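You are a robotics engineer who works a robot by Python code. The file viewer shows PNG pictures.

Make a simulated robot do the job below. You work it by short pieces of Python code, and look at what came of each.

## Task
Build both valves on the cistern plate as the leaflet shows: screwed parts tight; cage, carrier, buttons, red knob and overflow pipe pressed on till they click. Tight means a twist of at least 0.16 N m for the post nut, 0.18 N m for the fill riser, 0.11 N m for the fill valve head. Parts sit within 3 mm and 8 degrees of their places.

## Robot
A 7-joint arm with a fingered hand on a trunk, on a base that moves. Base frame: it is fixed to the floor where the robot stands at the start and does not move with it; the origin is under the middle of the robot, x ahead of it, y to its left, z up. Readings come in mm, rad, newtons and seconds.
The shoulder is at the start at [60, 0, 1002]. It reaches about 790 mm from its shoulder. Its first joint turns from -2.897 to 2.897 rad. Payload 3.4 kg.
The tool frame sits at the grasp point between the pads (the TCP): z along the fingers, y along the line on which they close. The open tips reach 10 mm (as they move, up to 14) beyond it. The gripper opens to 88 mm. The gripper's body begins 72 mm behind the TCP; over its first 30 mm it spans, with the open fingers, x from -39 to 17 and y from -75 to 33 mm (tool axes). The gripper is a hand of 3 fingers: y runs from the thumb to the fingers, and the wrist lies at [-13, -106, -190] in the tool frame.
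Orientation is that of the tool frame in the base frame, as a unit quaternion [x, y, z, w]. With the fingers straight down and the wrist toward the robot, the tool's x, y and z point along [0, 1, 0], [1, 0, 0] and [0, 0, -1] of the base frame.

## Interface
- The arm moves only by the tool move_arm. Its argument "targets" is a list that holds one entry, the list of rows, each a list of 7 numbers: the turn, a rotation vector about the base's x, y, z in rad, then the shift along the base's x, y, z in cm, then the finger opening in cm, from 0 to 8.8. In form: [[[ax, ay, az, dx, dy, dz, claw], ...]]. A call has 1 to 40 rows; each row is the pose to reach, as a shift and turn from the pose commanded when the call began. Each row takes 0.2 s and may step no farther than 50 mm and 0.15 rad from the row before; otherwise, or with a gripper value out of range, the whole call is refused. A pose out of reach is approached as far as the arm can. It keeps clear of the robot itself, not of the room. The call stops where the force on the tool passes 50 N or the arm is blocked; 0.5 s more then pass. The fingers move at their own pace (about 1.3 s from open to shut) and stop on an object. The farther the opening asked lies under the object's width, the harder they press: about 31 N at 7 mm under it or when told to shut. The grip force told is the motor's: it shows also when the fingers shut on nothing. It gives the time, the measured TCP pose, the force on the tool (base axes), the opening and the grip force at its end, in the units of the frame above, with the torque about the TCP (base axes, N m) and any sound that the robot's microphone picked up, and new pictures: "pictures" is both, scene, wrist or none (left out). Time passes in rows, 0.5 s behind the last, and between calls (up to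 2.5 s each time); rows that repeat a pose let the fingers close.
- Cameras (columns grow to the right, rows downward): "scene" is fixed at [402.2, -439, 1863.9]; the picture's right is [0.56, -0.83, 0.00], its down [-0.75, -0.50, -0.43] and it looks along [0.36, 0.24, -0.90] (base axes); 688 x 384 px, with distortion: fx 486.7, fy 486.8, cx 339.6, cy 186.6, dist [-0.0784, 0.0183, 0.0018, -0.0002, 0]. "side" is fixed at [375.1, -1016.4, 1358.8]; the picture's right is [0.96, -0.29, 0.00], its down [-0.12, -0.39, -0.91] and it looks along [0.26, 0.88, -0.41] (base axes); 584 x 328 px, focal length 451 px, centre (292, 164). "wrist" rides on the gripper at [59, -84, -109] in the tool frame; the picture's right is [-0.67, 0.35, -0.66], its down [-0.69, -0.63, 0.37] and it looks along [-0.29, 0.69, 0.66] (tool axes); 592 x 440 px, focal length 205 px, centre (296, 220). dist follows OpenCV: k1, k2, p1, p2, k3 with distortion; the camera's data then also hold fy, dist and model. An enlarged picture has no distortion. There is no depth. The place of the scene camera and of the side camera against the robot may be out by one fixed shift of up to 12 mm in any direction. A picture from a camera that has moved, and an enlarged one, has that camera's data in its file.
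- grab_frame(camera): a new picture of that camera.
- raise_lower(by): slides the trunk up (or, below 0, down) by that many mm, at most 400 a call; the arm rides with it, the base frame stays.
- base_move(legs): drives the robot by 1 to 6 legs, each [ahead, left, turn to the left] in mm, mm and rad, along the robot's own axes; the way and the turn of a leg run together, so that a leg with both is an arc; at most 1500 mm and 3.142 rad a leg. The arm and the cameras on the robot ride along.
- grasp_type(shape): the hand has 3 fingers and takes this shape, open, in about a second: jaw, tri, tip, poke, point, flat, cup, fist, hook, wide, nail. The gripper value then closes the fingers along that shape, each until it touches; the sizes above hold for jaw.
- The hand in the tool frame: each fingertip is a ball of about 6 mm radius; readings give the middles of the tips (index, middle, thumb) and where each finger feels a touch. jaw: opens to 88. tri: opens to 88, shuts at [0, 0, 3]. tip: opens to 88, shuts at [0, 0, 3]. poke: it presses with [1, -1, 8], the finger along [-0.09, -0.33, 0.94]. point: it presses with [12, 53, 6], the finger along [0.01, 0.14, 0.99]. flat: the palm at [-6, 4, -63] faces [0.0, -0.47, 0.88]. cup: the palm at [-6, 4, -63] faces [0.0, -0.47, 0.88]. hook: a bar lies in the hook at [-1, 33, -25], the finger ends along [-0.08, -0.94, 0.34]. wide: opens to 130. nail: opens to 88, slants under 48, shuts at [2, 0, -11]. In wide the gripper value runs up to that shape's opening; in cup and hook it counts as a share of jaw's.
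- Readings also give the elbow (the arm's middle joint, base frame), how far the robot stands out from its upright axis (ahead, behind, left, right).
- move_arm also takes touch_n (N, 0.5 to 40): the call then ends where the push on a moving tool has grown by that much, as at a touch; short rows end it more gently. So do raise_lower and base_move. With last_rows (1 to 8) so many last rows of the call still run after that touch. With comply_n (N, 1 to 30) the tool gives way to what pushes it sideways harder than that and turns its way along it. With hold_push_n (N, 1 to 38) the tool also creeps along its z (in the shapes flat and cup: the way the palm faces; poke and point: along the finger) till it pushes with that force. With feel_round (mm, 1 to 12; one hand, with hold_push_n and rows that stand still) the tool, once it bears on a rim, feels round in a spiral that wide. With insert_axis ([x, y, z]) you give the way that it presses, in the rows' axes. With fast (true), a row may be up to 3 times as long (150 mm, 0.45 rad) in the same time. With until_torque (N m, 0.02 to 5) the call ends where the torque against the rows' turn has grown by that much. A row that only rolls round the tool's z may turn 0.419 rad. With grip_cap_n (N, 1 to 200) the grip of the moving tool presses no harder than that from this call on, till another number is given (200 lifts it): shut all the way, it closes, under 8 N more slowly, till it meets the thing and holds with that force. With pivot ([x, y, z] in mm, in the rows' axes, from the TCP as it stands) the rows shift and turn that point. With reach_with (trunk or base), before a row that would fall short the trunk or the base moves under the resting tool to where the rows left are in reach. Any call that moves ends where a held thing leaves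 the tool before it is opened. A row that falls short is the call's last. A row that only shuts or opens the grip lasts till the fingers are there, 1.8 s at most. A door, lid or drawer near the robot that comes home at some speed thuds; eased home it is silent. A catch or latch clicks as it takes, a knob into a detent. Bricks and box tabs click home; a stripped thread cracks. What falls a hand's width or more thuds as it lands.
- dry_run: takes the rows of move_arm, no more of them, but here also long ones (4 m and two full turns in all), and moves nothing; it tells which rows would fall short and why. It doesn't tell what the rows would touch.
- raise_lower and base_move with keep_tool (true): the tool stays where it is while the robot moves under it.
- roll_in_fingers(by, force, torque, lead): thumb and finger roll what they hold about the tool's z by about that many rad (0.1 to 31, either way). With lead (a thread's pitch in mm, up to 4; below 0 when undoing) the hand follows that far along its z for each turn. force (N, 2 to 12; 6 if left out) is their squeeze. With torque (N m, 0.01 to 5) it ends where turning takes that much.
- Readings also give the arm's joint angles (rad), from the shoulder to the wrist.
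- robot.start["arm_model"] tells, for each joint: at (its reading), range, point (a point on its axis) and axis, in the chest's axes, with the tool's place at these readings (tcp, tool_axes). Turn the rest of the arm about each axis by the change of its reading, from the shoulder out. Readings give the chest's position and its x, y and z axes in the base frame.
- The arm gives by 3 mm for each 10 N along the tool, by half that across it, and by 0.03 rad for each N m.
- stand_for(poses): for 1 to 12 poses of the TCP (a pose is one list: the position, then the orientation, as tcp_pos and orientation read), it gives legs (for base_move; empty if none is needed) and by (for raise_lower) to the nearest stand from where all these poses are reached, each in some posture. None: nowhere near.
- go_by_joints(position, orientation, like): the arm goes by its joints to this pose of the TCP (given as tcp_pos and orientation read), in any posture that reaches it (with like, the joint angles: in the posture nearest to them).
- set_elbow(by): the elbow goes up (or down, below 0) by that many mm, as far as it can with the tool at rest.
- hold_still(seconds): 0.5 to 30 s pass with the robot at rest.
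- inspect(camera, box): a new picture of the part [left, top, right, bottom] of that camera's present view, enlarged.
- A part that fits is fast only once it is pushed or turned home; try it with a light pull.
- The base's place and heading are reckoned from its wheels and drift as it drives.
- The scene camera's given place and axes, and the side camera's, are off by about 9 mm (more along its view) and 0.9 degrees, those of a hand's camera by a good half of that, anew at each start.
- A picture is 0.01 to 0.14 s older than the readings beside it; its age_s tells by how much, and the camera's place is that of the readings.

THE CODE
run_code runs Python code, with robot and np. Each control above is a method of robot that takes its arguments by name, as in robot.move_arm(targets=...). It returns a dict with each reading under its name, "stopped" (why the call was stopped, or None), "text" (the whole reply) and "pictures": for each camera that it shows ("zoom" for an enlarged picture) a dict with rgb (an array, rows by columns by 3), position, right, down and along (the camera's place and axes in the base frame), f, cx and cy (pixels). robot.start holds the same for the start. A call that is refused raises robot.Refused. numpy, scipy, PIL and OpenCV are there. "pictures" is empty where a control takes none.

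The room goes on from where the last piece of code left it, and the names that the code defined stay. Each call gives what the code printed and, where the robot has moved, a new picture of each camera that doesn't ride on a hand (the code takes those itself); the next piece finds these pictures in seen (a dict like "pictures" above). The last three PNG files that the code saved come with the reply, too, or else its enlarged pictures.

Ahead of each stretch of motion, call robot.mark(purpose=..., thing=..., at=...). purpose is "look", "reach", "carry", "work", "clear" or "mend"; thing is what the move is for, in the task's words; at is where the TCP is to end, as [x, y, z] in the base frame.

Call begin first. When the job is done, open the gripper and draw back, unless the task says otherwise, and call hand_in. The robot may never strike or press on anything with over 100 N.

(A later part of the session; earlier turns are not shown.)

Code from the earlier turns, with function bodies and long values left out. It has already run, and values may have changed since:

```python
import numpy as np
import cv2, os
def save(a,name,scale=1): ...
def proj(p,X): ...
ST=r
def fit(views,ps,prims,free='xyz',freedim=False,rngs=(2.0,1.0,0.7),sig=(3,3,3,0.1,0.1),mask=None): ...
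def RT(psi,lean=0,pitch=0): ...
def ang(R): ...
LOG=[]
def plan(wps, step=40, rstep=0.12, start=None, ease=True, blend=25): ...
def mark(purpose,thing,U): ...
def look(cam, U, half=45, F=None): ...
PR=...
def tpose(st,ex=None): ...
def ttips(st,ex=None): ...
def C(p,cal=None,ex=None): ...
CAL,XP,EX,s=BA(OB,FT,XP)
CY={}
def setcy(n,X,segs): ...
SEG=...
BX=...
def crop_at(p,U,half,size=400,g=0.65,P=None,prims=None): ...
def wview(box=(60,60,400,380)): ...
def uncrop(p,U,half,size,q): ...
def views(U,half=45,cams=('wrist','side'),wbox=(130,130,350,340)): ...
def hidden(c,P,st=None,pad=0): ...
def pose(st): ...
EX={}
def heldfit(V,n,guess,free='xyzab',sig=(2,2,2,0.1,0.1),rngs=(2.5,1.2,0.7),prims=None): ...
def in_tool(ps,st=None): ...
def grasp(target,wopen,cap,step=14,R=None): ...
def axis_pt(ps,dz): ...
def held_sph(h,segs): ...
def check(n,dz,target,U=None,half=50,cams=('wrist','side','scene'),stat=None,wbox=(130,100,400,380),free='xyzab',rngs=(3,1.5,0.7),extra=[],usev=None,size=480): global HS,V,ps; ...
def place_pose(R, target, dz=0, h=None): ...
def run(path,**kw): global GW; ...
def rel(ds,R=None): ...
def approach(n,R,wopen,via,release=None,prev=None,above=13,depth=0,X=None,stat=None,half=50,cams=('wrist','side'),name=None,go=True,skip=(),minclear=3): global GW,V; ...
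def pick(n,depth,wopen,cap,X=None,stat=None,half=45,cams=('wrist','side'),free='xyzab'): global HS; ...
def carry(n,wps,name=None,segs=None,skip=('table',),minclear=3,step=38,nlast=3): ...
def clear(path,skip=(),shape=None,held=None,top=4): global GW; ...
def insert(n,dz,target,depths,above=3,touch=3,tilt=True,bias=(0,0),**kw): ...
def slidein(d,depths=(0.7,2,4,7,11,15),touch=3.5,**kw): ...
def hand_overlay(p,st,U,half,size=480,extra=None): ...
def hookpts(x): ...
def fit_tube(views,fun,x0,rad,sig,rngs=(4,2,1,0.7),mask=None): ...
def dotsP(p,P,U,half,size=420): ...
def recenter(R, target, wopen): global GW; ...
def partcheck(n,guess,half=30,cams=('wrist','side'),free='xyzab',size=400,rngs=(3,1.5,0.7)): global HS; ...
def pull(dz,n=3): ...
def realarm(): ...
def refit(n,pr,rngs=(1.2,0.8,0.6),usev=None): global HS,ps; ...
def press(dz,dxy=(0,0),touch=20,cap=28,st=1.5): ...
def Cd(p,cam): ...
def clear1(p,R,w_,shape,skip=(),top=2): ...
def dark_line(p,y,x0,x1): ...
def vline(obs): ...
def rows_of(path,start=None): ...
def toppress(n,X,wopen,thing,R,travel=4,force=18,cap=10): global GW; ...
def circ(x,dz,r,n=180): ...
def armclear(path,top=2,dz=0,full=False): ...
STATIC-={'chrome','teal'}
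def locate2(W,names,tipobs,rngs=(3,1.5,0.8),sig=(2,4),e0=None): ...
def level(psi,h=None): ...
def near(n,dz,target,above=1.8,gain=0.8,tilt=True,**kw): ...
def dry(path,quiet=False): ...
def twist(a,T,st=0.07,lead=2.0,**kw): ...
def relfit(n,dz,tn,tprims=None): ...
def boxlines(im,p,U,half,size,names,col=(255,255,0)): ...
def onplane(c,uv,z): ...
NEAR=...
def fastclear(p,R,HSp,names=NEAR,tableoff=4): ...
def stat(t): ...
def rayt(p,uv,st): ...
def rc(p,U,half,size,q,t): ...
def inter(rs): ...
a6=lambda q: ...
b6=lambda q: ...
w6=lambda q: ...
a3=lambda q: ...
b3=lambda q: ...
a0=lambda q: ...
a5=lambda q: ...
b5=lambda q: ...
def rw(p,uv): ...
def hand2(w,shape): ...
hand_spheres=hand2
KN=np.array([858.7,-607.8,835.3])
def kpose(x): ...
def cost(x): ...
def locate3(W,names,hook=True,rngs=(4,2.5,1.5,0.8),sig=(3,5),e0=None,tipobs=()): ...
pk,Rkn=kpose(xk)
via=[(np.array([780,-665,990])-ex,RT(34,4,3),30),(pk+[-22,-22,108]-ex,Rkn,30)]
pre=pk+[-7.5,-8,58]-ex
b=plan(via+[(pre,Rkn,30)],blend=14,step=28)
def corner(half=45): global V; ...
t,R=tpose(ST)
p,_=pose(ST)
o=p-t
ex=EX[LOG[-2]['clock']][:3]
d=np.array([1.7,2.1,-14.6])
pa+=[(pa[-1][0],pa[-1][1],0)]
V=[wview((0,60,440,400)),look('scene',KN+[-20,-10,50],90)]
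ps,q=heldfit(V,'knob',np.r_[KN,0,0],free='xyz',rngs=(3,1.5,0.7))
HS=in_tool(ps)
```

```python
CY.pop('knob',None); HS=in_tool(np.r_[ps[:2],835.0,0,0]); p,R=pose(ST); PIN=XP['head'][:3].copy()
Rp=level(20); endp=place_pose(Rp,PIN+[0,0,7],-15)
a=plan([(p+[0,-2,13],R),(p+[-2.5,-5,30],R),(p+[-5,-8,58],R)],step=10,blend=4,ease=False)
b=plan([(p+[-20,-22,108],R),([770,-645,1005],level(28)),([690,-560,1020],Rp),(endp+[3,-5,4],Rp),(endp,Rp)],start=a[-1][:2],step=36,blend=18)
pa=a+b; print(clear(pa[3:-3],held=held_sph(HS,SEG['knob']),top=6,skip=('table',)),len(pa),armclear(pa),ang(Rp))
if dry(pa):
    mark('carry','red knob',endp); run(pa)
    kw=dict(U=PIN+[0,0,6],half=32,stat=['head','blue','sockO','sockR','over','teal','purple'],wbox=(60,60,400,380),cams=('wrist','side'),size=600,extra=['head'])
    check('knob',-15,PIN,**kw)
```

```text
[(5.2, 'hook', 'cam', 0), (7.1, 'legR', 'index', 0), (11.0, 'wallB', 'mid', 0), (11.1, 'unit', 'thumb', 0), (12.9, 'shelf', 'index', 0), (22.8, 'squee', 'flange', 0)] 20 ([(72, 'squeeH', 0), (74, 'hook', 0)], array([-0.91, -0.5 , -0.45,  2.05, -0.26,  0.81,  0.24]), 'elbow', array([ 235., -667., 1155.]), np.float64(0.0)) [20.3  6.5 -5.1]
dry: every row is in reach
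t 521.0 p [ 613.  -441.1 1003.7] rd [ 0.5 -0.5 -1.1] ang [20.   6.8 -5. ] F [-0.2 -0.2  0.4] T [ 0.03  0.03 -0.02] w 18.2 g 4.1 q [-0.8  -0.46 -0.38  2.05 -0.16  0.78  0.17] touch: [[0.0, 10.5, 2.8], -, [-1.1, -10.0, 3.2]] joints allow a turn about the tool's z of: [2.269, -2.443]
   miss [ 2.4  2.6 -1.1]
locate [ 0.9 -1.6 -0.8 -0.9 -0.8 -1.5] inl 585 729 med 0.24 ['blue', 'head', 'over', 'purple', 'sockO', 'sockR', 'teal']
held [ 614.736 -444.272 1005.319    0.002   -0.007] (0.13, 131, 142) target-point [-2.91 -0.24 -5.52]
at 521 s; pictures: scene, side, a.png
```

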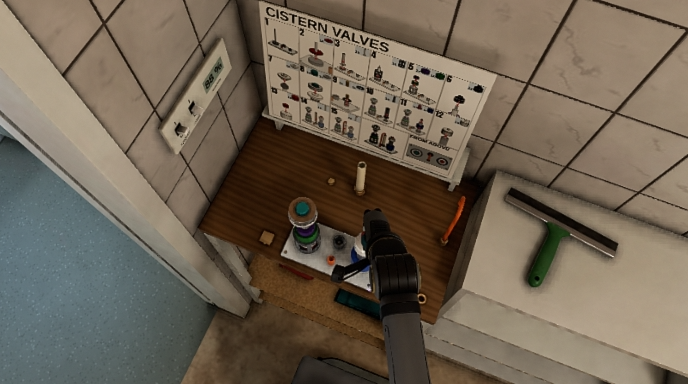

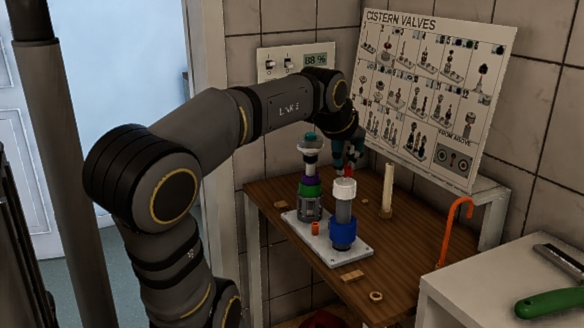

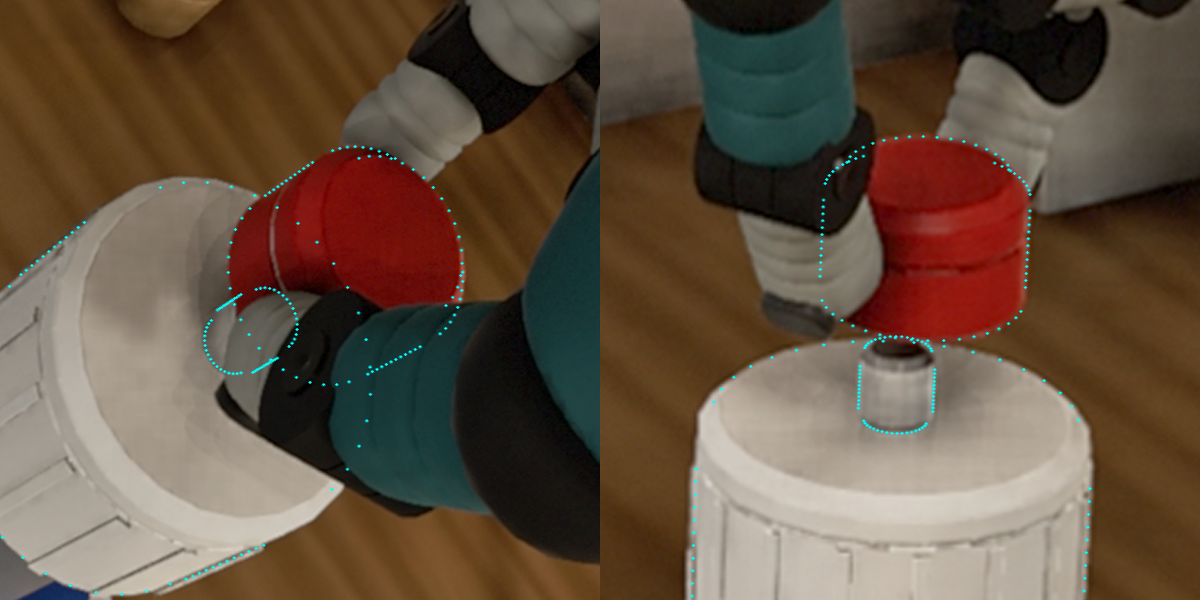

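```python
mark('carry','red knob',PIN+[0,0,8])
run(rel([(-1.4,0.2,-1.5),(-2.1,0.3,-3.8)]))
check('knob',-15,PIN,**kw)
```

```text
t 522.0 p [ 611.4 -440.6  998.5] rd [0.4 0.6 0.1] ang [20.   6.7 -5. ] F [ 0.2 -0.5  0.6] T [ 0.01 -0.03  0.  ] w 18.3 g 3.5 q [-0.8  -0.46 -0.38  2.06 -0.16  0.77  0.17] touch: [[-0.3, 10.6, 3.2], -, [-0.3, -10.4, 2.4]] joints allow a turn about the tool's z of: [2.269, -2.443]
   miss [ 0.5  0.2 -1.4]
locate [ 0.5 -1.3  0.  -1.1 -1.5 -2.5] inl 560 745 med 0.26 ['blue', 'head', 'over', 'purple', 'sockO', 'sockR', 'teal']
held [ 613.077 -443.547 1001.074    0.013   -0.017] (0.13, 133, 146) target-point [-1.08 -1.1  -1.28]
at 522 s; pictures: scene, side, a.png
```

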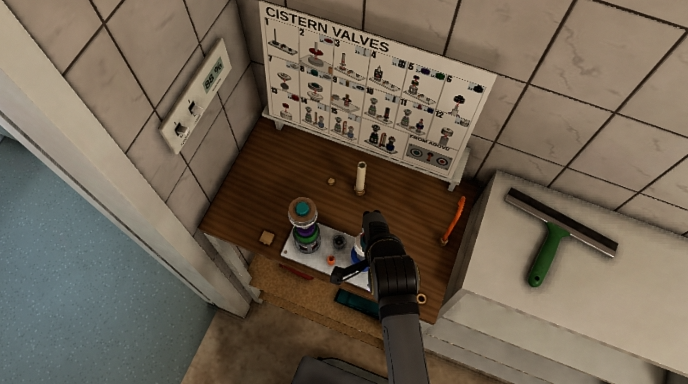

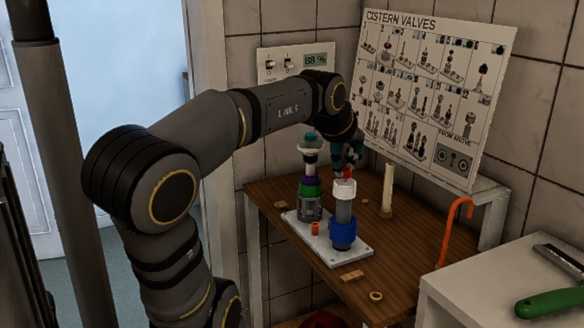

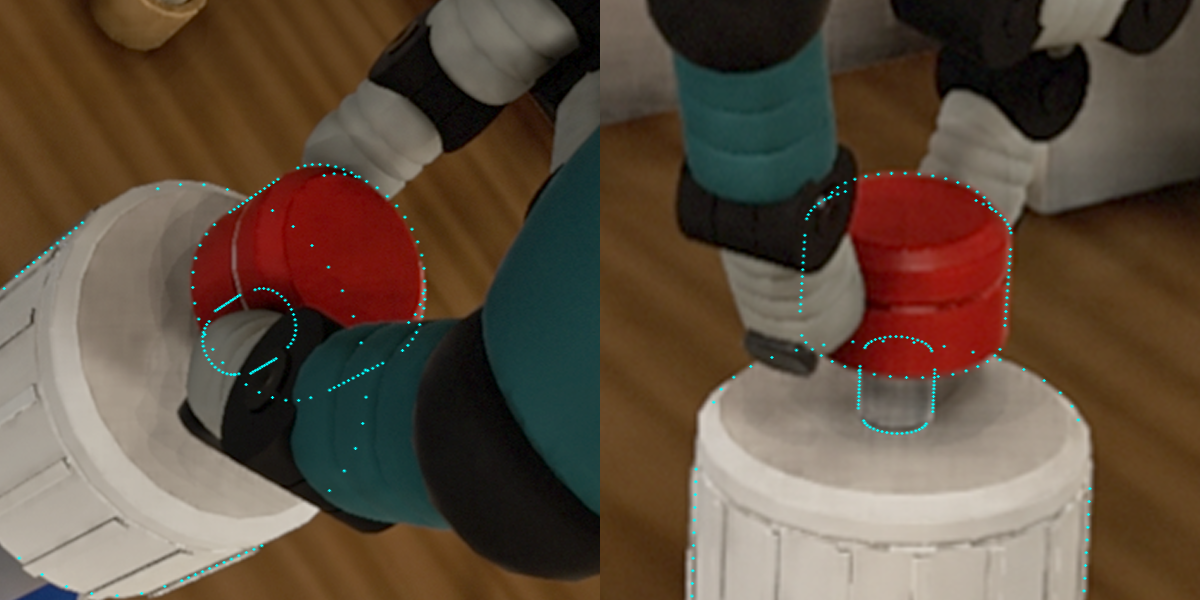

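```python
relfit('knob',-15,'head',[('s',-32,-15,21.1),('c',-35.3,20.9,'near'),('c',-8.3,19.7,'far2'),('s',-7.5,-4,4.0)])
for v in V:
    d=(PIN-C(v)['position'])[:2]; d/=np.linalg.norm(d); print('view dir',d.round(2))
```

```text
wrist target-part [-1.13 -1.16] part [-0.37  0.04] (0.09, 69, 70) target [-0.41 -0.01] (0.24, 49, 69)
side target-part [-1.15 -1.05] part [ 0.2  -0.01] (0.14, 69, 76) target [0.13 0.05] (0.13, 91, 112)
view dir [ 0.99 -0.15]
view dir [0.58 0.82]
at 522 s; pictures: none, as the robot has not moved
```

```python
d=np.array([-1.0,-1.0,0])
r=run(rel([d*0.7,d,d+[0,0,-0.8]]+[d+[0,0,-z] for z in (1.8,3,4.2,5.4,6.6,7.6)]),touch_n=2.5)
check('knob',-15,PIN,**kw); print(ttips(ST).round(1))
```

```text
t 524.2 p [ 608.2 -442.4  992.3] rd [ 1.5  0.5 -0.4] ang [20.   6.7 -5. ] F [0.2 0.3 0.2] T [0.   0.   0.02] w 18.3 g 4.0 q [-0.79 -0.47 -0.38  2.09 -0.17  0.75  0.17] touch: [[0.7, 11.2, 3.5], -, [-0.3, -11.0, 1.7]] joints allow a turn about the tool's z of: [2.269, -2.443]
   miss [-2.2 -0.8  1.4]
locate [ 2.4 -0.7 -1.  -1.9 -1.2 -3.3] inl 573 700 med 0.23 ['blue', 'head', 'over', 'purple', 'sockO', 'sockR', 'teal']
held [ 611.903 -444.989  993.998    0.015   -0.038] (0.15, 134, 146) target-point [0.12 0.02 5.79]
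[[ 623.9 -438.7  989.9]
 [ 608.8 -456.4 1036.9]
 [ 596.5 -448.5  988.4]]
at 524 s; pictures: scene, side, a.png
```

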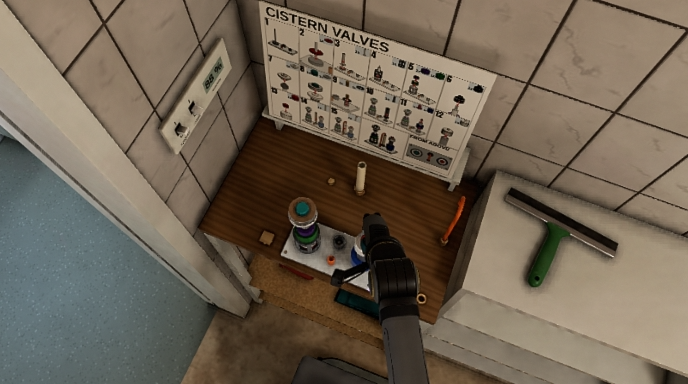

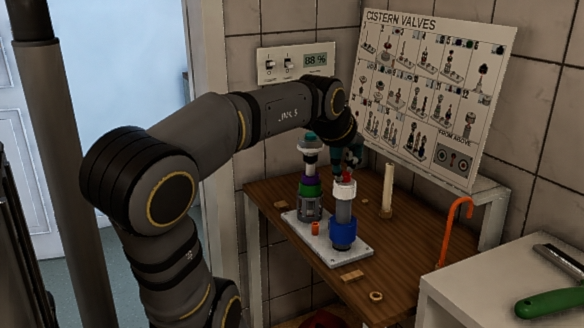

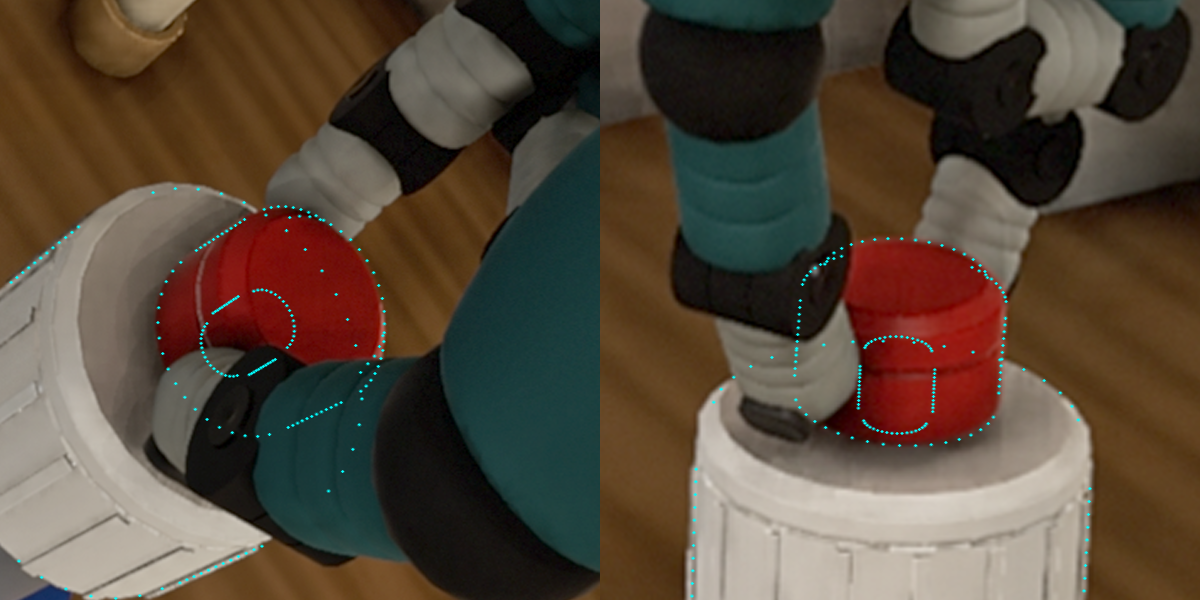

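```python
r=toppress('knob',np.array([611.8,-444.5,994.0]),30,'red knob',RT(20),travel=2.5,force=16); print(r['text'][-330:])
Vv=[look('side',PIN,30)]
a,_,q=fit(Vv,[611.8,-444.5,991.7],[('c',-14.8,10.8,'near'),('s',-13,-4,10.9)],free='z'); print(a,q)
save(crop_at(Vv[0],PIN,30,600,prims=[(a,PR['knob'])]),'a.png')
```

```text
t 527.9 p [ 610.1 -444.8 1006.9] rd [ 0.4  1.6 -1.2] ang [20.1  0.1 -0.1] F [ 0.1 -0.   0.2] T [-0.01  0.02  0.  ] w 0.0 g 10.2 q [-0.78 -0.39 -0.32  1.96 -0.22  0.92  0.18] joints allow a turn about the tool's z of: [1.92, -1.222]
   miss [ 0.7 -1.1 -0.1]
tips [[612.5, -441.5, 1004.1], [610.0, -452.3, 1046.8], [604.5, -446.9, 1005.0]]
t 529.8 p [ 609.1 -444.3 1001.9] rd [ 0.6  1.1 -0.5] ang [20.2  0.3 -0.5] F [-0.3 -0.4 15.3] T [ 0.04  0.1  -0.03] w 0.0 g 10.5 q [-0.78 -0.39 -0.32  1.98 -0.22  0.89  0.18] touch: [-, -, [1.1, -5.4, 7.1]] joints allow a turn about the tool's z of: [2.094, -2.269] heard: snap
   miss [-1.   0.6  7.8]
ints allow a turn about the tool's z of: [2.094, -2.269]
trunk travel left (down, up): [-385.0, 205.0]
robot x, y, heading: [330.8, -518.0, 0.212]
stands out: [430.0, 267.0, 266.0, 273.0]
chest position: [330.6, -525.6, 911.6]
chest axes: [[0.9777, 0.2099, 0.0017], [-0.2099, 0.9777, -0.0001], [-0.0017, -0.0003, 1.0]]
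heard: snap
[ 611.8        -444.5         992.43007953    0.            0.        ] (0.08, 51, 57)
at 530 s; pictures: scene, side, a.png
```

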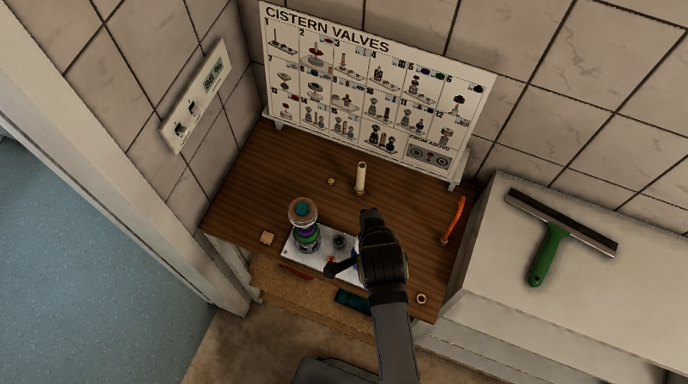

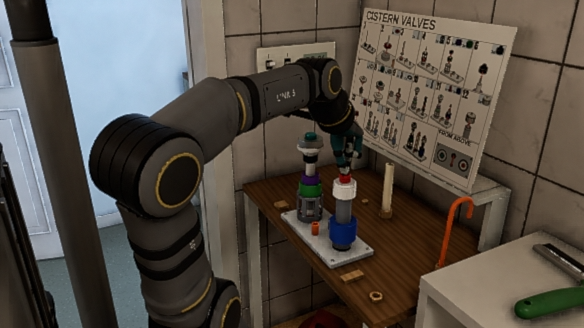

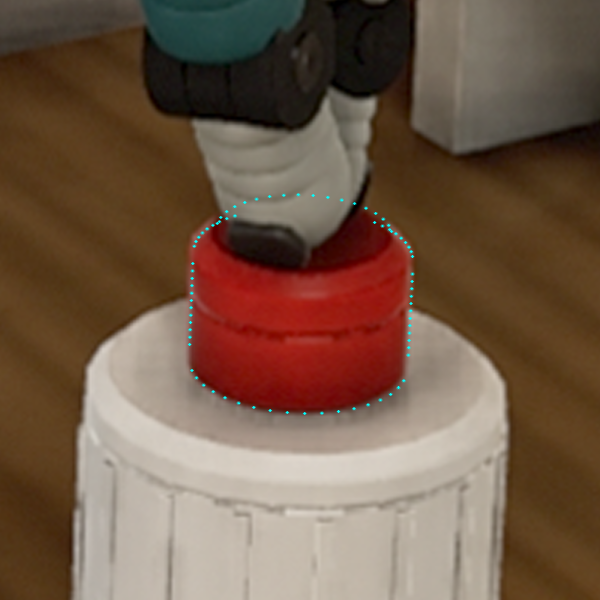

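```python
XP['knob']=np.array([611.8,-444.5,992.4]); setcy('knob',XP['knob'],SEG['knob'])
OV=XP['over'][:3].copy(); SO=XP['sockO'][:3].copy()
# the leaflet leans back: measure its plane
for z0_,z1_,u0 in ((948,990,810),(990,1030,816),(1030,1070,822),(1070,1260,828)): BX['lf%d'%z0_]=((u0,-563,z0_),(902,-143,z1_))
Dl=look('side',[[810,-563,950],[860,-563,1260]],20); Sl=look('scene',[[810,-563,950],[860,-563,1260]],20)
def lp(p,U,half): 
    im=crop_at(p,U,half,600); c=C(p); ctr=proj(c,U); s=300/(half*c['f']/((np.array(U)-c['position'])@c['along']))
    for z0_,u0 in ((948,810),(990,816),(1030,822),(1070,828)):
        q=(proj(c,np.array([u0,-563.,z0_]))-ctr)*s+300; cv2.circle(im,(int(q[0]),int(q[1])),3,(0,255,0),-1)
    return im
save(np.hstack([lp(Dl,[820,-563,1010],80),lp(Sl,[820,-563,1010],50)]),'a.png')
ALL=[k for k in list(CY)+list(BX) if k not in('over','leaf1','leaf2','post')]; HSp=hand_spheres(28,'tip'); out=[]
for lean in (-15,-10,-5,0,5):
  for pitch in (0,5,10):
    b1=max((min(fastclear(OV+[-dz*0.1,0,-8+dz]-RT(s_,lean,pitch)@[0,0,3],RT(s_,lean,pitch),HSp,ALL)[0] for dz in (0,28)),s_) for s_ in (0,30,45,60,75,90))
    b2=max((min(fastclear(np.r_[SO[:2],z]-RT(s_,lean,pitch)@[0,0,3],RT(s_,lean,pitch),HSp,ALL)[0] for z in (952,975,1000)),s_) for s_ in (-20,-10,0,10,20,30))
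    print(lean,pitch,b1,b2)
```

```text
-15 0 ((20.9, 'lf948', 'mid'), 90) ((8.9, 'chrome', 'palm'), 10)
-15 5 ((21.5, 'lf948', 'mid'), 90) ((7.6, 'chrome', 'palm'), 10)
-15 10 ((22.0, 'lf948', 'mid'), 90) ((6.6, 'chrome', 'palm'), 10)
-10 0 ((18.4, 'lf948', 'mid'), 90) ((15.8, 'chrome', 'palm'), 10)
-10 5 ((18.8, 'lf948', 'mid'), 90) ((14.5, 'chrome', 'palm'), 10)
-10 10 ((18.1, 'lf990', 'palm'), 90) ((13.5, 'chrome', 'palm'), 10)
-5 0 ((9.3, 'lf948', 'mid'), 75) ((22.4, 'carrier', 'thumb'), 10)
-5 5 ((10.1, 'lf948', 'mid'), 75) ((21.4, 'chrome', 'palm'), 10)
-5 10 ((11.0, 'lf948', 'mid'), 75) ((20.4, 'chrome', 'palm'), 10)
0 0 ((7.0, 'lf948', 'mid'), 75) ((27.7, 'carrier', 'thumb'), 10)
0 5 ((7.6, 'lf948', 'mid'), 75) ((28.2, 'chrome', 'palm'), 10)
0 10 ((8.3, 'lf948', 'mid'), 75) ((27.2, 'chrome', 'palm'), 10)
5 0 ((2.0, 'lf1070', 'wrist'), 75) ((29.4, 'head', 'thumb'), 10)
5 5 ((4.0, 'lf990', 'palm'), 75) ((29.3, 'head', 'thumb'), 10)
5 10 ((5.4, 'lf990', 'palm'), 75) ((28.8, 'head', 'mid'), 10)
at 530 s; pictures: a.png
```

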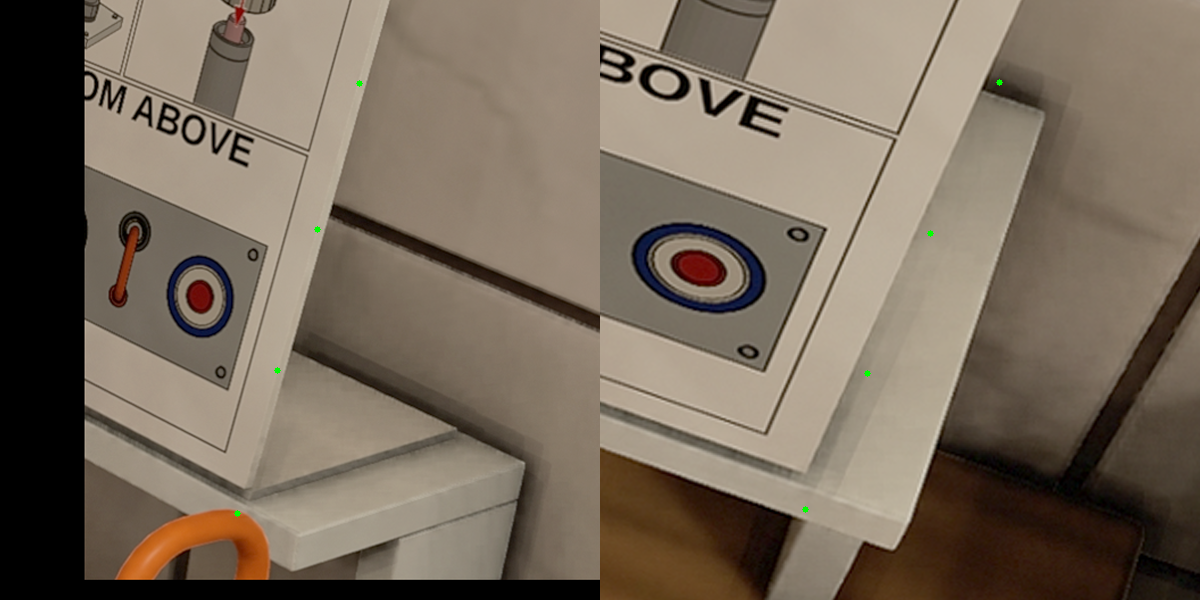

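```python
c1=inter([rw(Dl,uncrop(Dl,[820,-563,1010],80,600,(250,490))),rw(Sl,uncrop(Sl,[820,-563,1010],50,600,(207,470)))]); print(c1)
o_,d_=rw(Dl,uncrop(Dl,[820,-563,1010],80,600,(388,5))); X_=o_+d_*(c1[0][1]-o_[1])/d_[1]; print(X_)
slope=(X_[0]-c1[0][0])/(X_[2]-c1[0][2])
for k_ in ['leaf1','leaf2','lf948','lf990','lf1030','lf1070']: BX.pop(k_,None)
for z0_ in range(948,1200,25): BX['lf%d'%z0_]=((c1[0][0]-2+slope*(z0_-950),-563,z0_),(902,-143,z0_+25))
NEAR=[k for k in NEAR if not k.startswith('leaf')]
Ro=RT(65,-5); p,R=pose(ST); GW=0
pre=OV+[-1,0,12]-Ro@[0,0,3]
via=[(p+[3,0,16],R,12),([690,-415,1015],RT(40,-3),26),([768,-378,985],Ro,28)]
b=plan(via+[(pre,Ro,28)],blend=18,step=34); print(clear(b[1:],top=5),len(b),armclear(b)); 
if dry(b+[(pre+[0,0,-20],Ro,28)]):
    mark('reach','overflow pipe',OV+[0,0,-5]); run(b)
    V=views(OV,40,('wrist','side','scene'),wbox=(60,60,400,380)); locate3(V[0],['over','peg','teal','purple'],hook=False)
    save(np.hstack([crop_at(v,OV,40,450,P=ttips(ST),prims=[(OV,PR['over'])]) for v in V]),'a.png'); print(ttips(ST).round(1),OV)
```

```text
(array([ 815.2, -561.1,  953. ]), [0.4, 0.4])
[ 836.22499974 -561.1        1089.51812178]
[(5.6, 'knob', 'thumbtip', 0), (10.3, 'over', 'indextip', 8), (13.2, 'head', 'thumbtip', 0), (13.2, 'lf973', 'mid', 8), (15.6, 'lf948', 'mid', 8)] 10 ([(78, 'lf1098', 9), (78, 'lf1123', 9)], array([-0.51,  0.51, -0.43,  1.12,  0.74,  1.17, -1.15]), 'elbow', array([ 420., -517., 1125.]), np.float64(0.0))
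dry: every row is in reach
t 533.0 p [ 775.5 -376.9  956.5] rd [ 1.1  1.6 -0.4] ang [64.6 -5.5  0.4] F [-0.3  0.2  0.2] T [ 0.05 -0.    0.03] w 29.0 g 0.0 q [-0.61  0.52 -0.59  1.16  0.82  1.16 -1.19] joints allow a turn about the tool's z of: [2.269, -0.524]
   miss [-0.3 -1.4 -7.4]
locate3 [ 1.4 -0.4 -0.1  1.3 -3.1  2. ] n 191 med 0.11 tips [] ['over', 'peg', 'purple']
[[ 785.9 -359.4  953.7]
 [ 778.3 -381.1  995.8]
 [ 768.3 -395.8  954.2]] [ 776.96006121 -375.60783635  948.94615145]
at 533 s; pictures: scene, side, a.png
```

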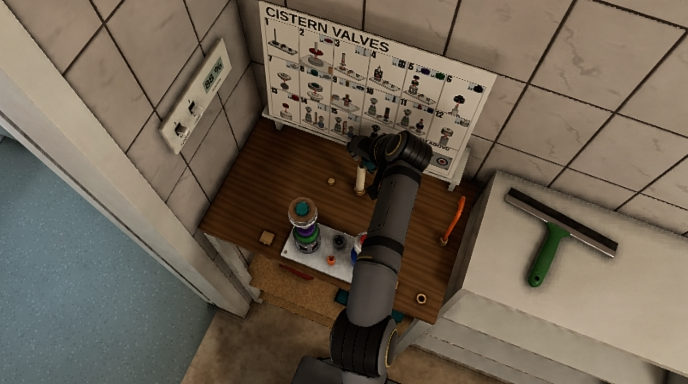

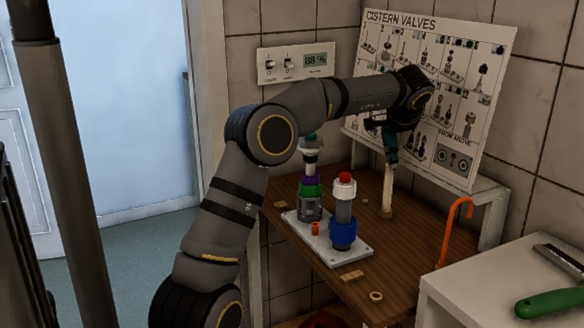

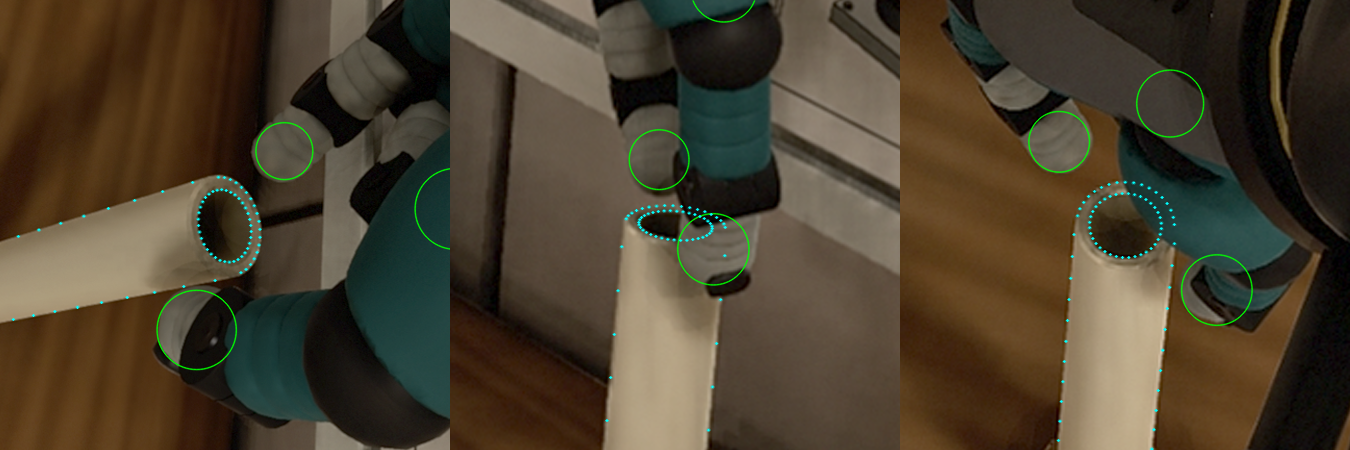

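```python
grasp(OV+[0,-0.3,-9],27,12,step=8); STATIC.discard('over'); CY['ocup']=[CY['over'][1]]; CY.pop('over')
V=views(OV+[0,0,-50],80,('wrist','side','scene'),wbox=(60,60,400,380)); EX[ST['clock']]=EX[LOG[-2]['clock']].copy()
ps,q=heldfit(V,'over',np.r_[OV,0,0],rngs=(2.5,1.2,0.7)); HS=in_tool(ps); print(ps.round(3),q,HS,ST['fingertips'])
save(np.hstack([crop_at(v,OV+[0,0,-50],80,450,prims=[(ps,PR['over'])]) for v in V]),'a.png')
```

```text
shift [ -0.2   1.7 -14. ]
t 535.8 p [ 778.  -375.9  942.7] rd [-0.9  2.1 -0.8] ang [64.5 -5.5  0.4] F [-0.1  0.2  0.2] T [-0.02  0.    0.  ] w 13.0 g 5.6 q [-0.61  0.52 -0.57  1.2   0.83  1.13 -1.22] touch: [[2.2, 7.7, 2.9], -, [0.8, -9.1, 2.0]] joints allow a turn about the tool's z of: [2.269, -0.524]
   miss [ 2.7 -0.7  0.2]
[ 773.841 -376.075  951.379   -0.024    0.   ] (0.17, 183, 222) (array([ 4.33160977, -2.17973156, -9.22132653]), array([-0.07578266, -0.01390029, -0.99702747])) [[1.2, 10.7, 3.1], [-6.5, -2.4, -45.2], [0.0, -13.5, 1.6]]
at 536 s; pictures: scene, side, a.png
```

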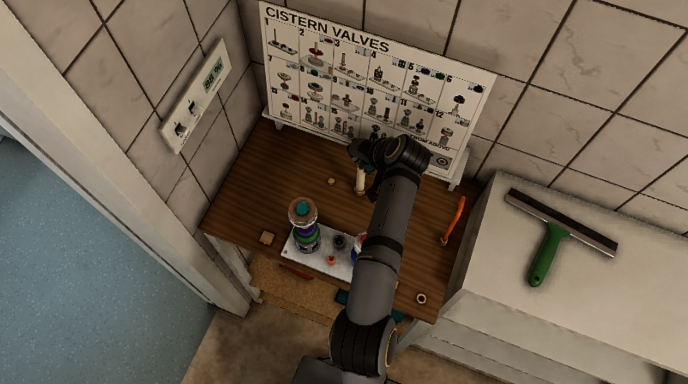

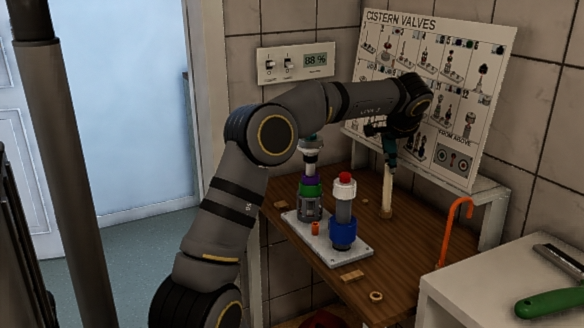

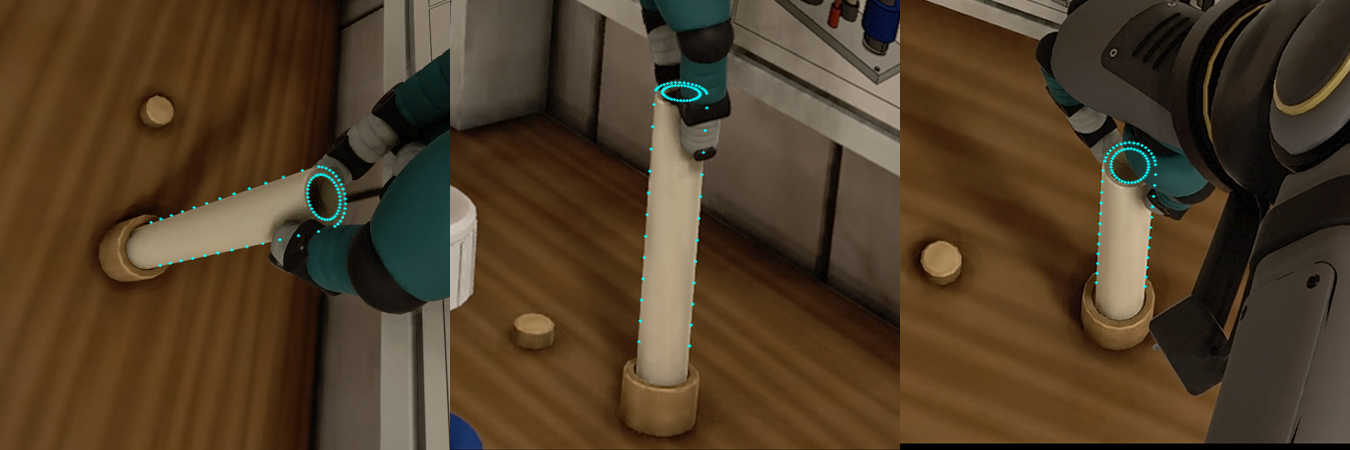

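```python
p,R=pose(ST); mark('mend','overflow pipe',p+[-2.5,0,0])
GW=23; run([(p,R,23),(p+[-1.2,0.1,0],R,23),(p+[-2.2,0.2,0],R,23)])
V=views(OV+[0,0,-50],80,('wrist','side','scene'),wbox=(60,60,400,380)); locate3(V[0],['peg','purple','green','teal'],hook=False,e0=EX[LOG[-2]['clock']])
ps,q=heldfit(V,'over',np.r_[OV+[-1,0,0],0,0],rngs=(3,1.5,0.7)); HS=in_tool(ps); print(ps.round(3),q,HS,ST['fingertips'],ttips(ST).round(1))
save(np.hstack([crop_at(v,OV+[0,0,-5],30,450,P=ttips(ST),prims=[(ps,PR['over'])]) for v in V]),'a.png')
```

```text
t 537.8 p [ 776.  -373.9  942.7] rd [ 0.1  0.8 -0.3] ang [64.5 -5.5  0.4] F [-1.   0.4  0.1] T [-0.01 -0.01 -0.04] w 22.7 g 0.2 q [-0.62  0.52 -0.58  1.21  0.83  1.12 -1.22] joints allow a turn about the tool's z of: [2.269, -0.524]
   miss [0.2 1.9 0. ]
locate3 [-0.2 -2.2  0.5 -1.1  0.3 -0.7] n 99 med 0.07 tips [] ['green', 'peg', 'purple']
[ 776.104 -376.674  950.251   -0.007   -0.003] (0.1, 177, 205) (array([-1.20071007, -0.48167046, -6.90497731]), array([-0.09186757, -0.01400034, -0.99567281])) [[0.0, 16.9, 3.4], [-7.6, -2.9, -39.8], [0.4, -17.8, 3.0]] [[ 783.4 -361.   939.7]
 [ 778.1 -380.   983.6]
 [ 768.  -392.1  940.4]]
at 538 s; pictures: scene, side, a.png
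```

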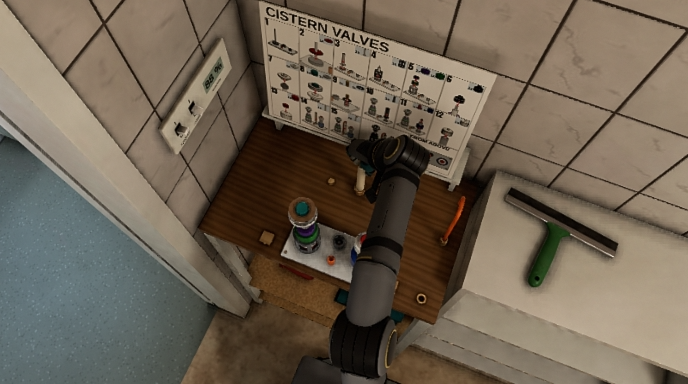

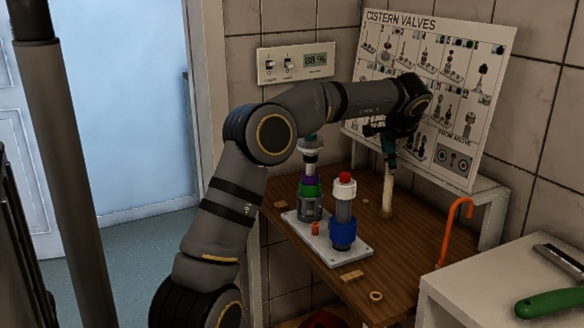

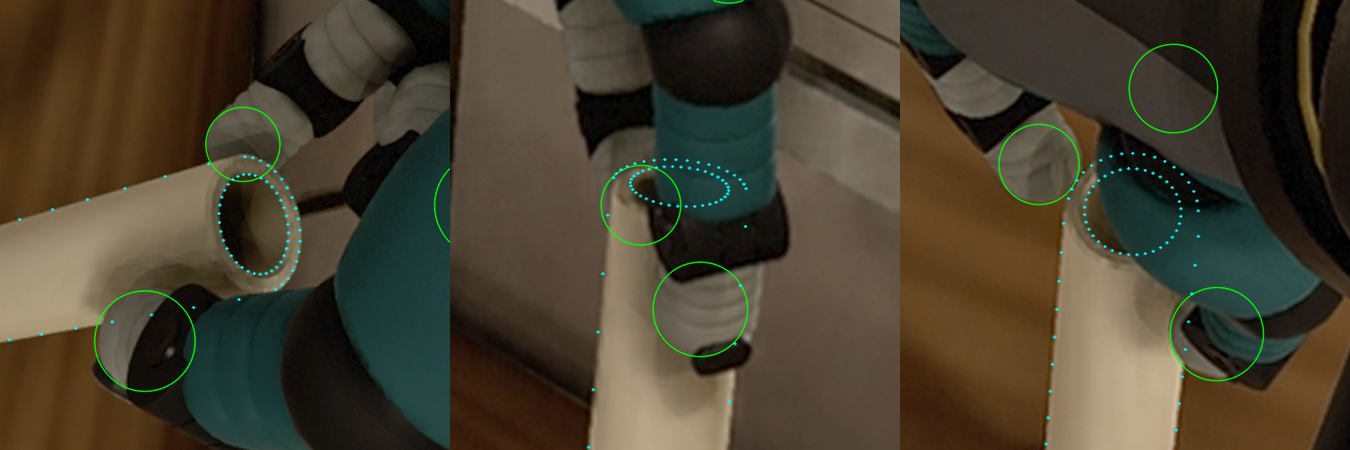

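```python
p,R=pose(ST); run([(p,R,0)],grip_cap_n=14)
V=views(OV+[0,0,-50],80,('wrist','side','scene'),wbox=(60,60,400,380)); EX[ST['clock']]=EX[LOG[-2]['clock']].copy()+[1,0,0,0,0,0]
ps,q=heldfit(V,'over',ps,rngs=(2.5,1.2,0.7)); HS=in_tool(ps); print(ps.round(3),q,HS,ST['fingertips'])
p,R=pose(ST); Rp=level(10); endp=place_pose(Rp,SO+[0,0,8],-129)
wps=[(p+[0,0,30],R),([745,-380,995],level(50)),([680,-381,998],level(18)),(endp+[4,0,5],Rp),(endp,Rp)]
SEG['over']=[(9,-129,0)]; pa=plan(wps,blend=14,step=30); print(clear(pa[2:-3],held=held_sph(HS,SEG['over']),top=5,skip=('table',)),clear(pa,top=3),len(pa),armclear(pa),ang(Rp)); dry(pa)
```

```text
t 539.2 p [ 776.1 -373.7  942.7] rd [ 0.1  0.8 -0.3] ang [64.5 -5.5  0.4] F [-0. -0.  0.] T [0.   0.02 0.04] w 14.4 g 14.2 q [-0.62  0.52 -0.57  1.21  0.83  1.12 -1.22] touch: [[1.5, 9.0, 3.8], -, [1.1, -7.8, 1.7]] joints allow a turn about the tool's z of: [2.269, -0.524]
   miss [0.1 0.1 0. ]
[ 775.592 -374.985  951.801   -0.008    0.008] (0.16, 166, 207) (array([ 0.78786052,  0.21089638, -8.63501836]), array([-0.0858643 , -0.00412005, -0.99629832])) [[2.0, 11.9, 3.3], [-6.7, -2.8, -44.8], [0.2, -11.9, 2.2]]
[(-1.0, 'ocup', 'held', 0), (15.8, 'lf948', 'mid', 0), (17.9, 'lf973', 'mid', 0), (23.2, 'lf998', 'mid', 0), (28.4, 'shelf', 'indextip', 0)] [(8.9, 'lf948', 'mid', 0), (12.7, 'lf973', 'mid', 0), (18.2, 'lf998', 'mid', 0)] 12 ([(78, 'lf1098', 0), (79, 'lf1123', 0)], array([-1.2 , -0.17, -0.51,  1.84, -0.55,  0.97,  0.68]), 'elbow', array([ 292., -600., 1173.]), np.float64(0.0)) [10.  -4.9  0.2]
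dry: every row is in reach
at 539 s; pictures: scene, side, 2292_zoom.png, 2293_zoom.png, 2294_zoom.png
```

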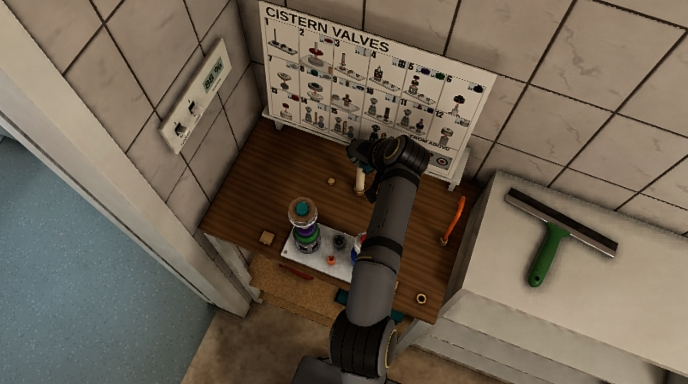

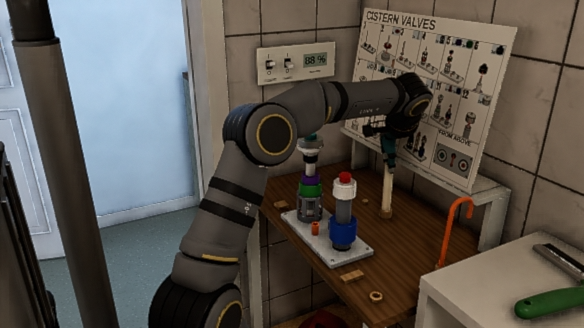

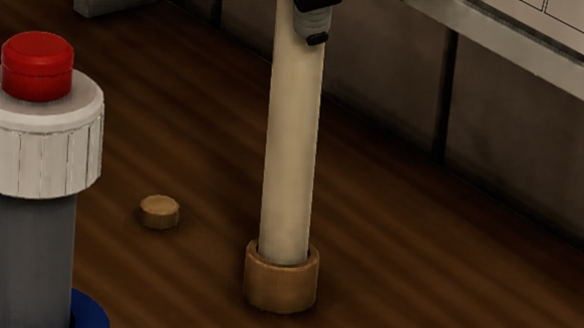

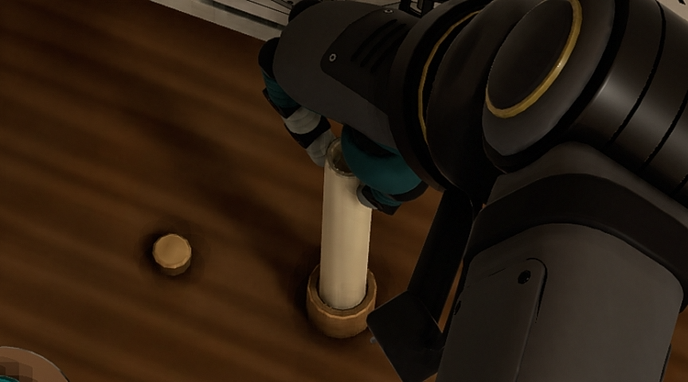

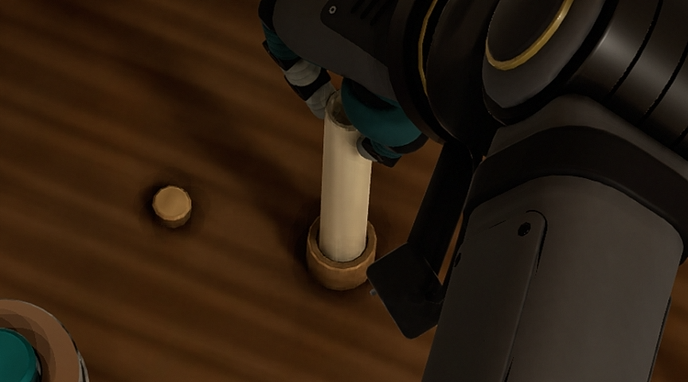

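```python
endp=place_pose(Rp,SO+[0,0,9],-130)
a=rel([(0,0,5),(0,0,14),(0,0,26)])
b=plan([(p+[-6,-1,42],R),([735,-380,998],level(46)),([680,-381,1000],level(18)),(endp+[4,0,5],Rp),(endp,Rp)],start=a[-1][:2],blend=10,step=28); pa=a+b
print(clear(pa[2:-3],held=held_sph(HS,SEG['over']),top=5,skip=('table',)),len(pa))
if dry(pa):
    mark('carry','overflow pipe',endp); run(pa)
    kw=dict(U=SO+[0,0,62],half=90,stat=['head','blue','sockO','sockR','purple','green','knob'],wbox=(60,60,400,380),cams=('wrist','side','scene'),size=500,extra=['sockO'])
    check('over',-130,SO,**kw)
```

```text
[(-1.0, 'ocup', 'held', 0), (9.2, 'lf948', 'mid', 0), (12.7, 'lf973', 'mid', 0), (17.0, 'lf998', 'mid', 0), (21.8, 'shelf', 'indextip', 0)] 15
dry: every row is in reach
t 542.7 p [ 631.6 -382.6  981.4] rd [ 0.5  0.2 -0.7] ang [10.1 -4.9  0.4] F [-0.4  0.7  0. ] T [ 0.01 -0.02  0.02] w 14.0 g 13.9 q [-1.31 -0.18 -0.61  1.84 -0.58  0.98  0.7 ] touch: [[1.7, 9.6, 2.7], -, [1.6, -8.0, 2.4]] joints allow a turn about the tool's z of: [1.745, -2.269]
   miss [-2.2 -0.3 -0.8]
locate [ 1.1  0.1  0.2 -5.5 -4.2  0.5] inl 584 694 med 0.19 ['blue', 'green', 'head', 'knob', 'purple', 'sockO', 'sockR']
held [ 634.461 -381.229  988.246    0.031   -0.017] (0.18, 171, 195) target-point [ 3.31 -1.75 -6.68]
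at 543 s; pictures: scene, side, a.png
```

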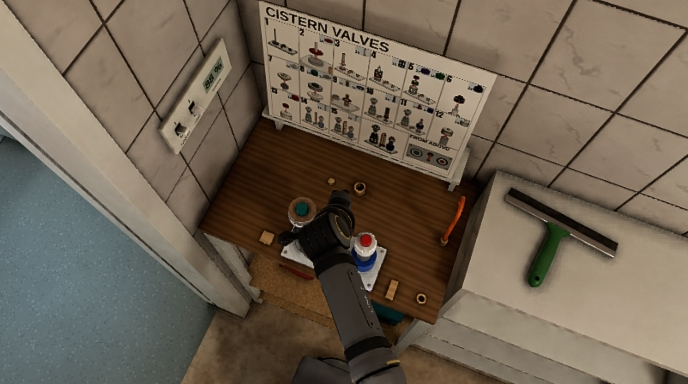

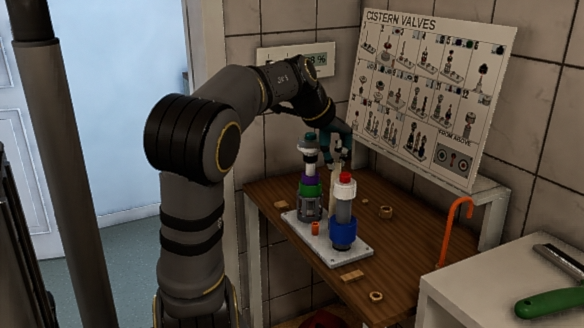

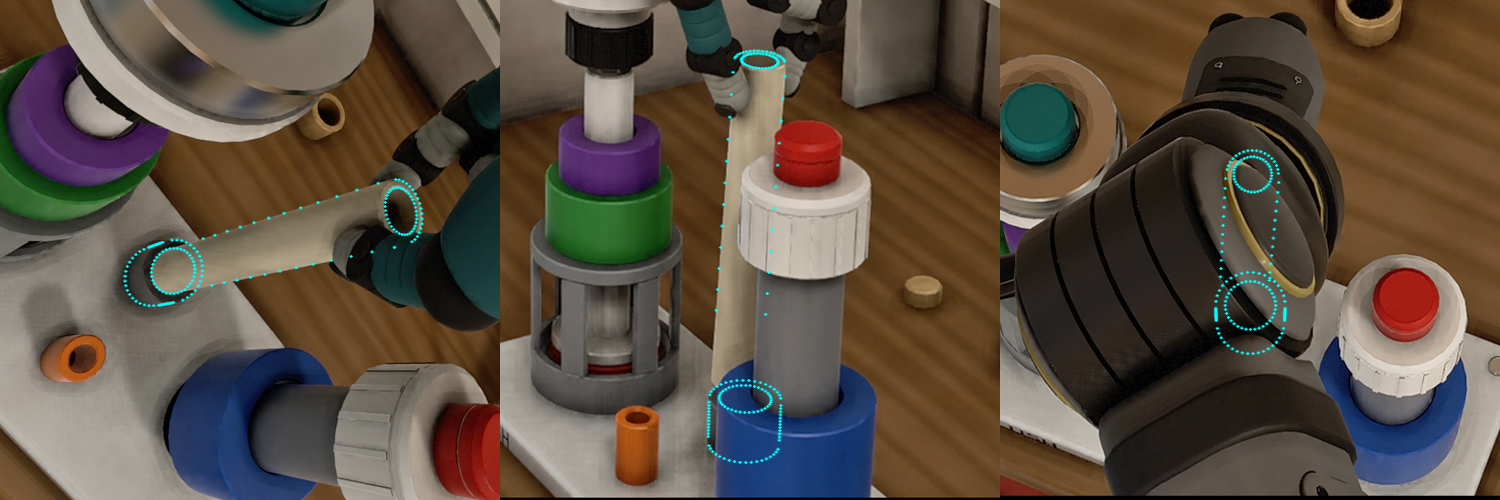

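```python
def occl(c,P,names):
    # points hidden behind upright cylinders
    m=np.zeros(len(P),bool); T=np.linspace(0.02,0.98,200)
    for n in names:
        for u,v,rr,a,b in CY[n]:
            d=P-c['position']; t=np.clip(((np.array([u,v])-c['position'][:2])@d[:,:2].T)/(d[:,:2]**2).sum(1),0,1)
            for dt in np.linspace(-1,1,9):
                tt=np.clip(t+dt*rr/np.linalg.norm(d[:,:2],axis=1),0,0.995); Q=c['position']+d*tt[:,None]
                m|=(np.hypot(Q[:,0]-u,Q[:,1]-v)<rr+0.8)&(Q[:,2]>a-0.8)&(Q[:,2]<b+0.8)
    return m
OCC=['head','knob','riser','blue','chrome','carrier']
hidden0=hidden
def hidden(c,P,st=None):
    return (hidden0(c,P,st) if st is not None else hidden0(c,P))
mk=lambda c,P:~hidden(c,P)&~occl(c,P,OCC)
pr=[('c',0,6.4,'all'),('c',0,8.7,'far'),('s',-60,-5,9),('s',-124,-62,9),('c',-129,8.8,'near')]
ps,pr,q=fit(V[:2],ps,pr,free='xyzab',freedim=True,rngs=(2,1.2,0.7),mask=mk); print(ps.round(3),np.round([[x for x in a if not isinstance(x,str)][-2:] for a in pr],2).tolist(),q)
PR['over']=[tuple(a) for a in pr]; HS=in_tool(ps); LO=pr[4][1]; print((SO-axis_pt(ps,LO)).round(2))
save(np.hstack([crop_at(v,SO+[0,0,8],30,650,prims=[(ps,PR['over']),(SO,PR['sockO'])]) for v in V[:2]]),'a.png')
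```

```text
[ 634.541 -381.37   988.247    0.031   -0.018] [[0.0, 6.44], [0.0, 8.55], [-5.0, 9.1], [-62.0, 9.14], [-129.27, 9.35]] (0.06, 230, 267)
[ 3.2  -1.73 -7.41]
at 543 s; pictures: a.png
```

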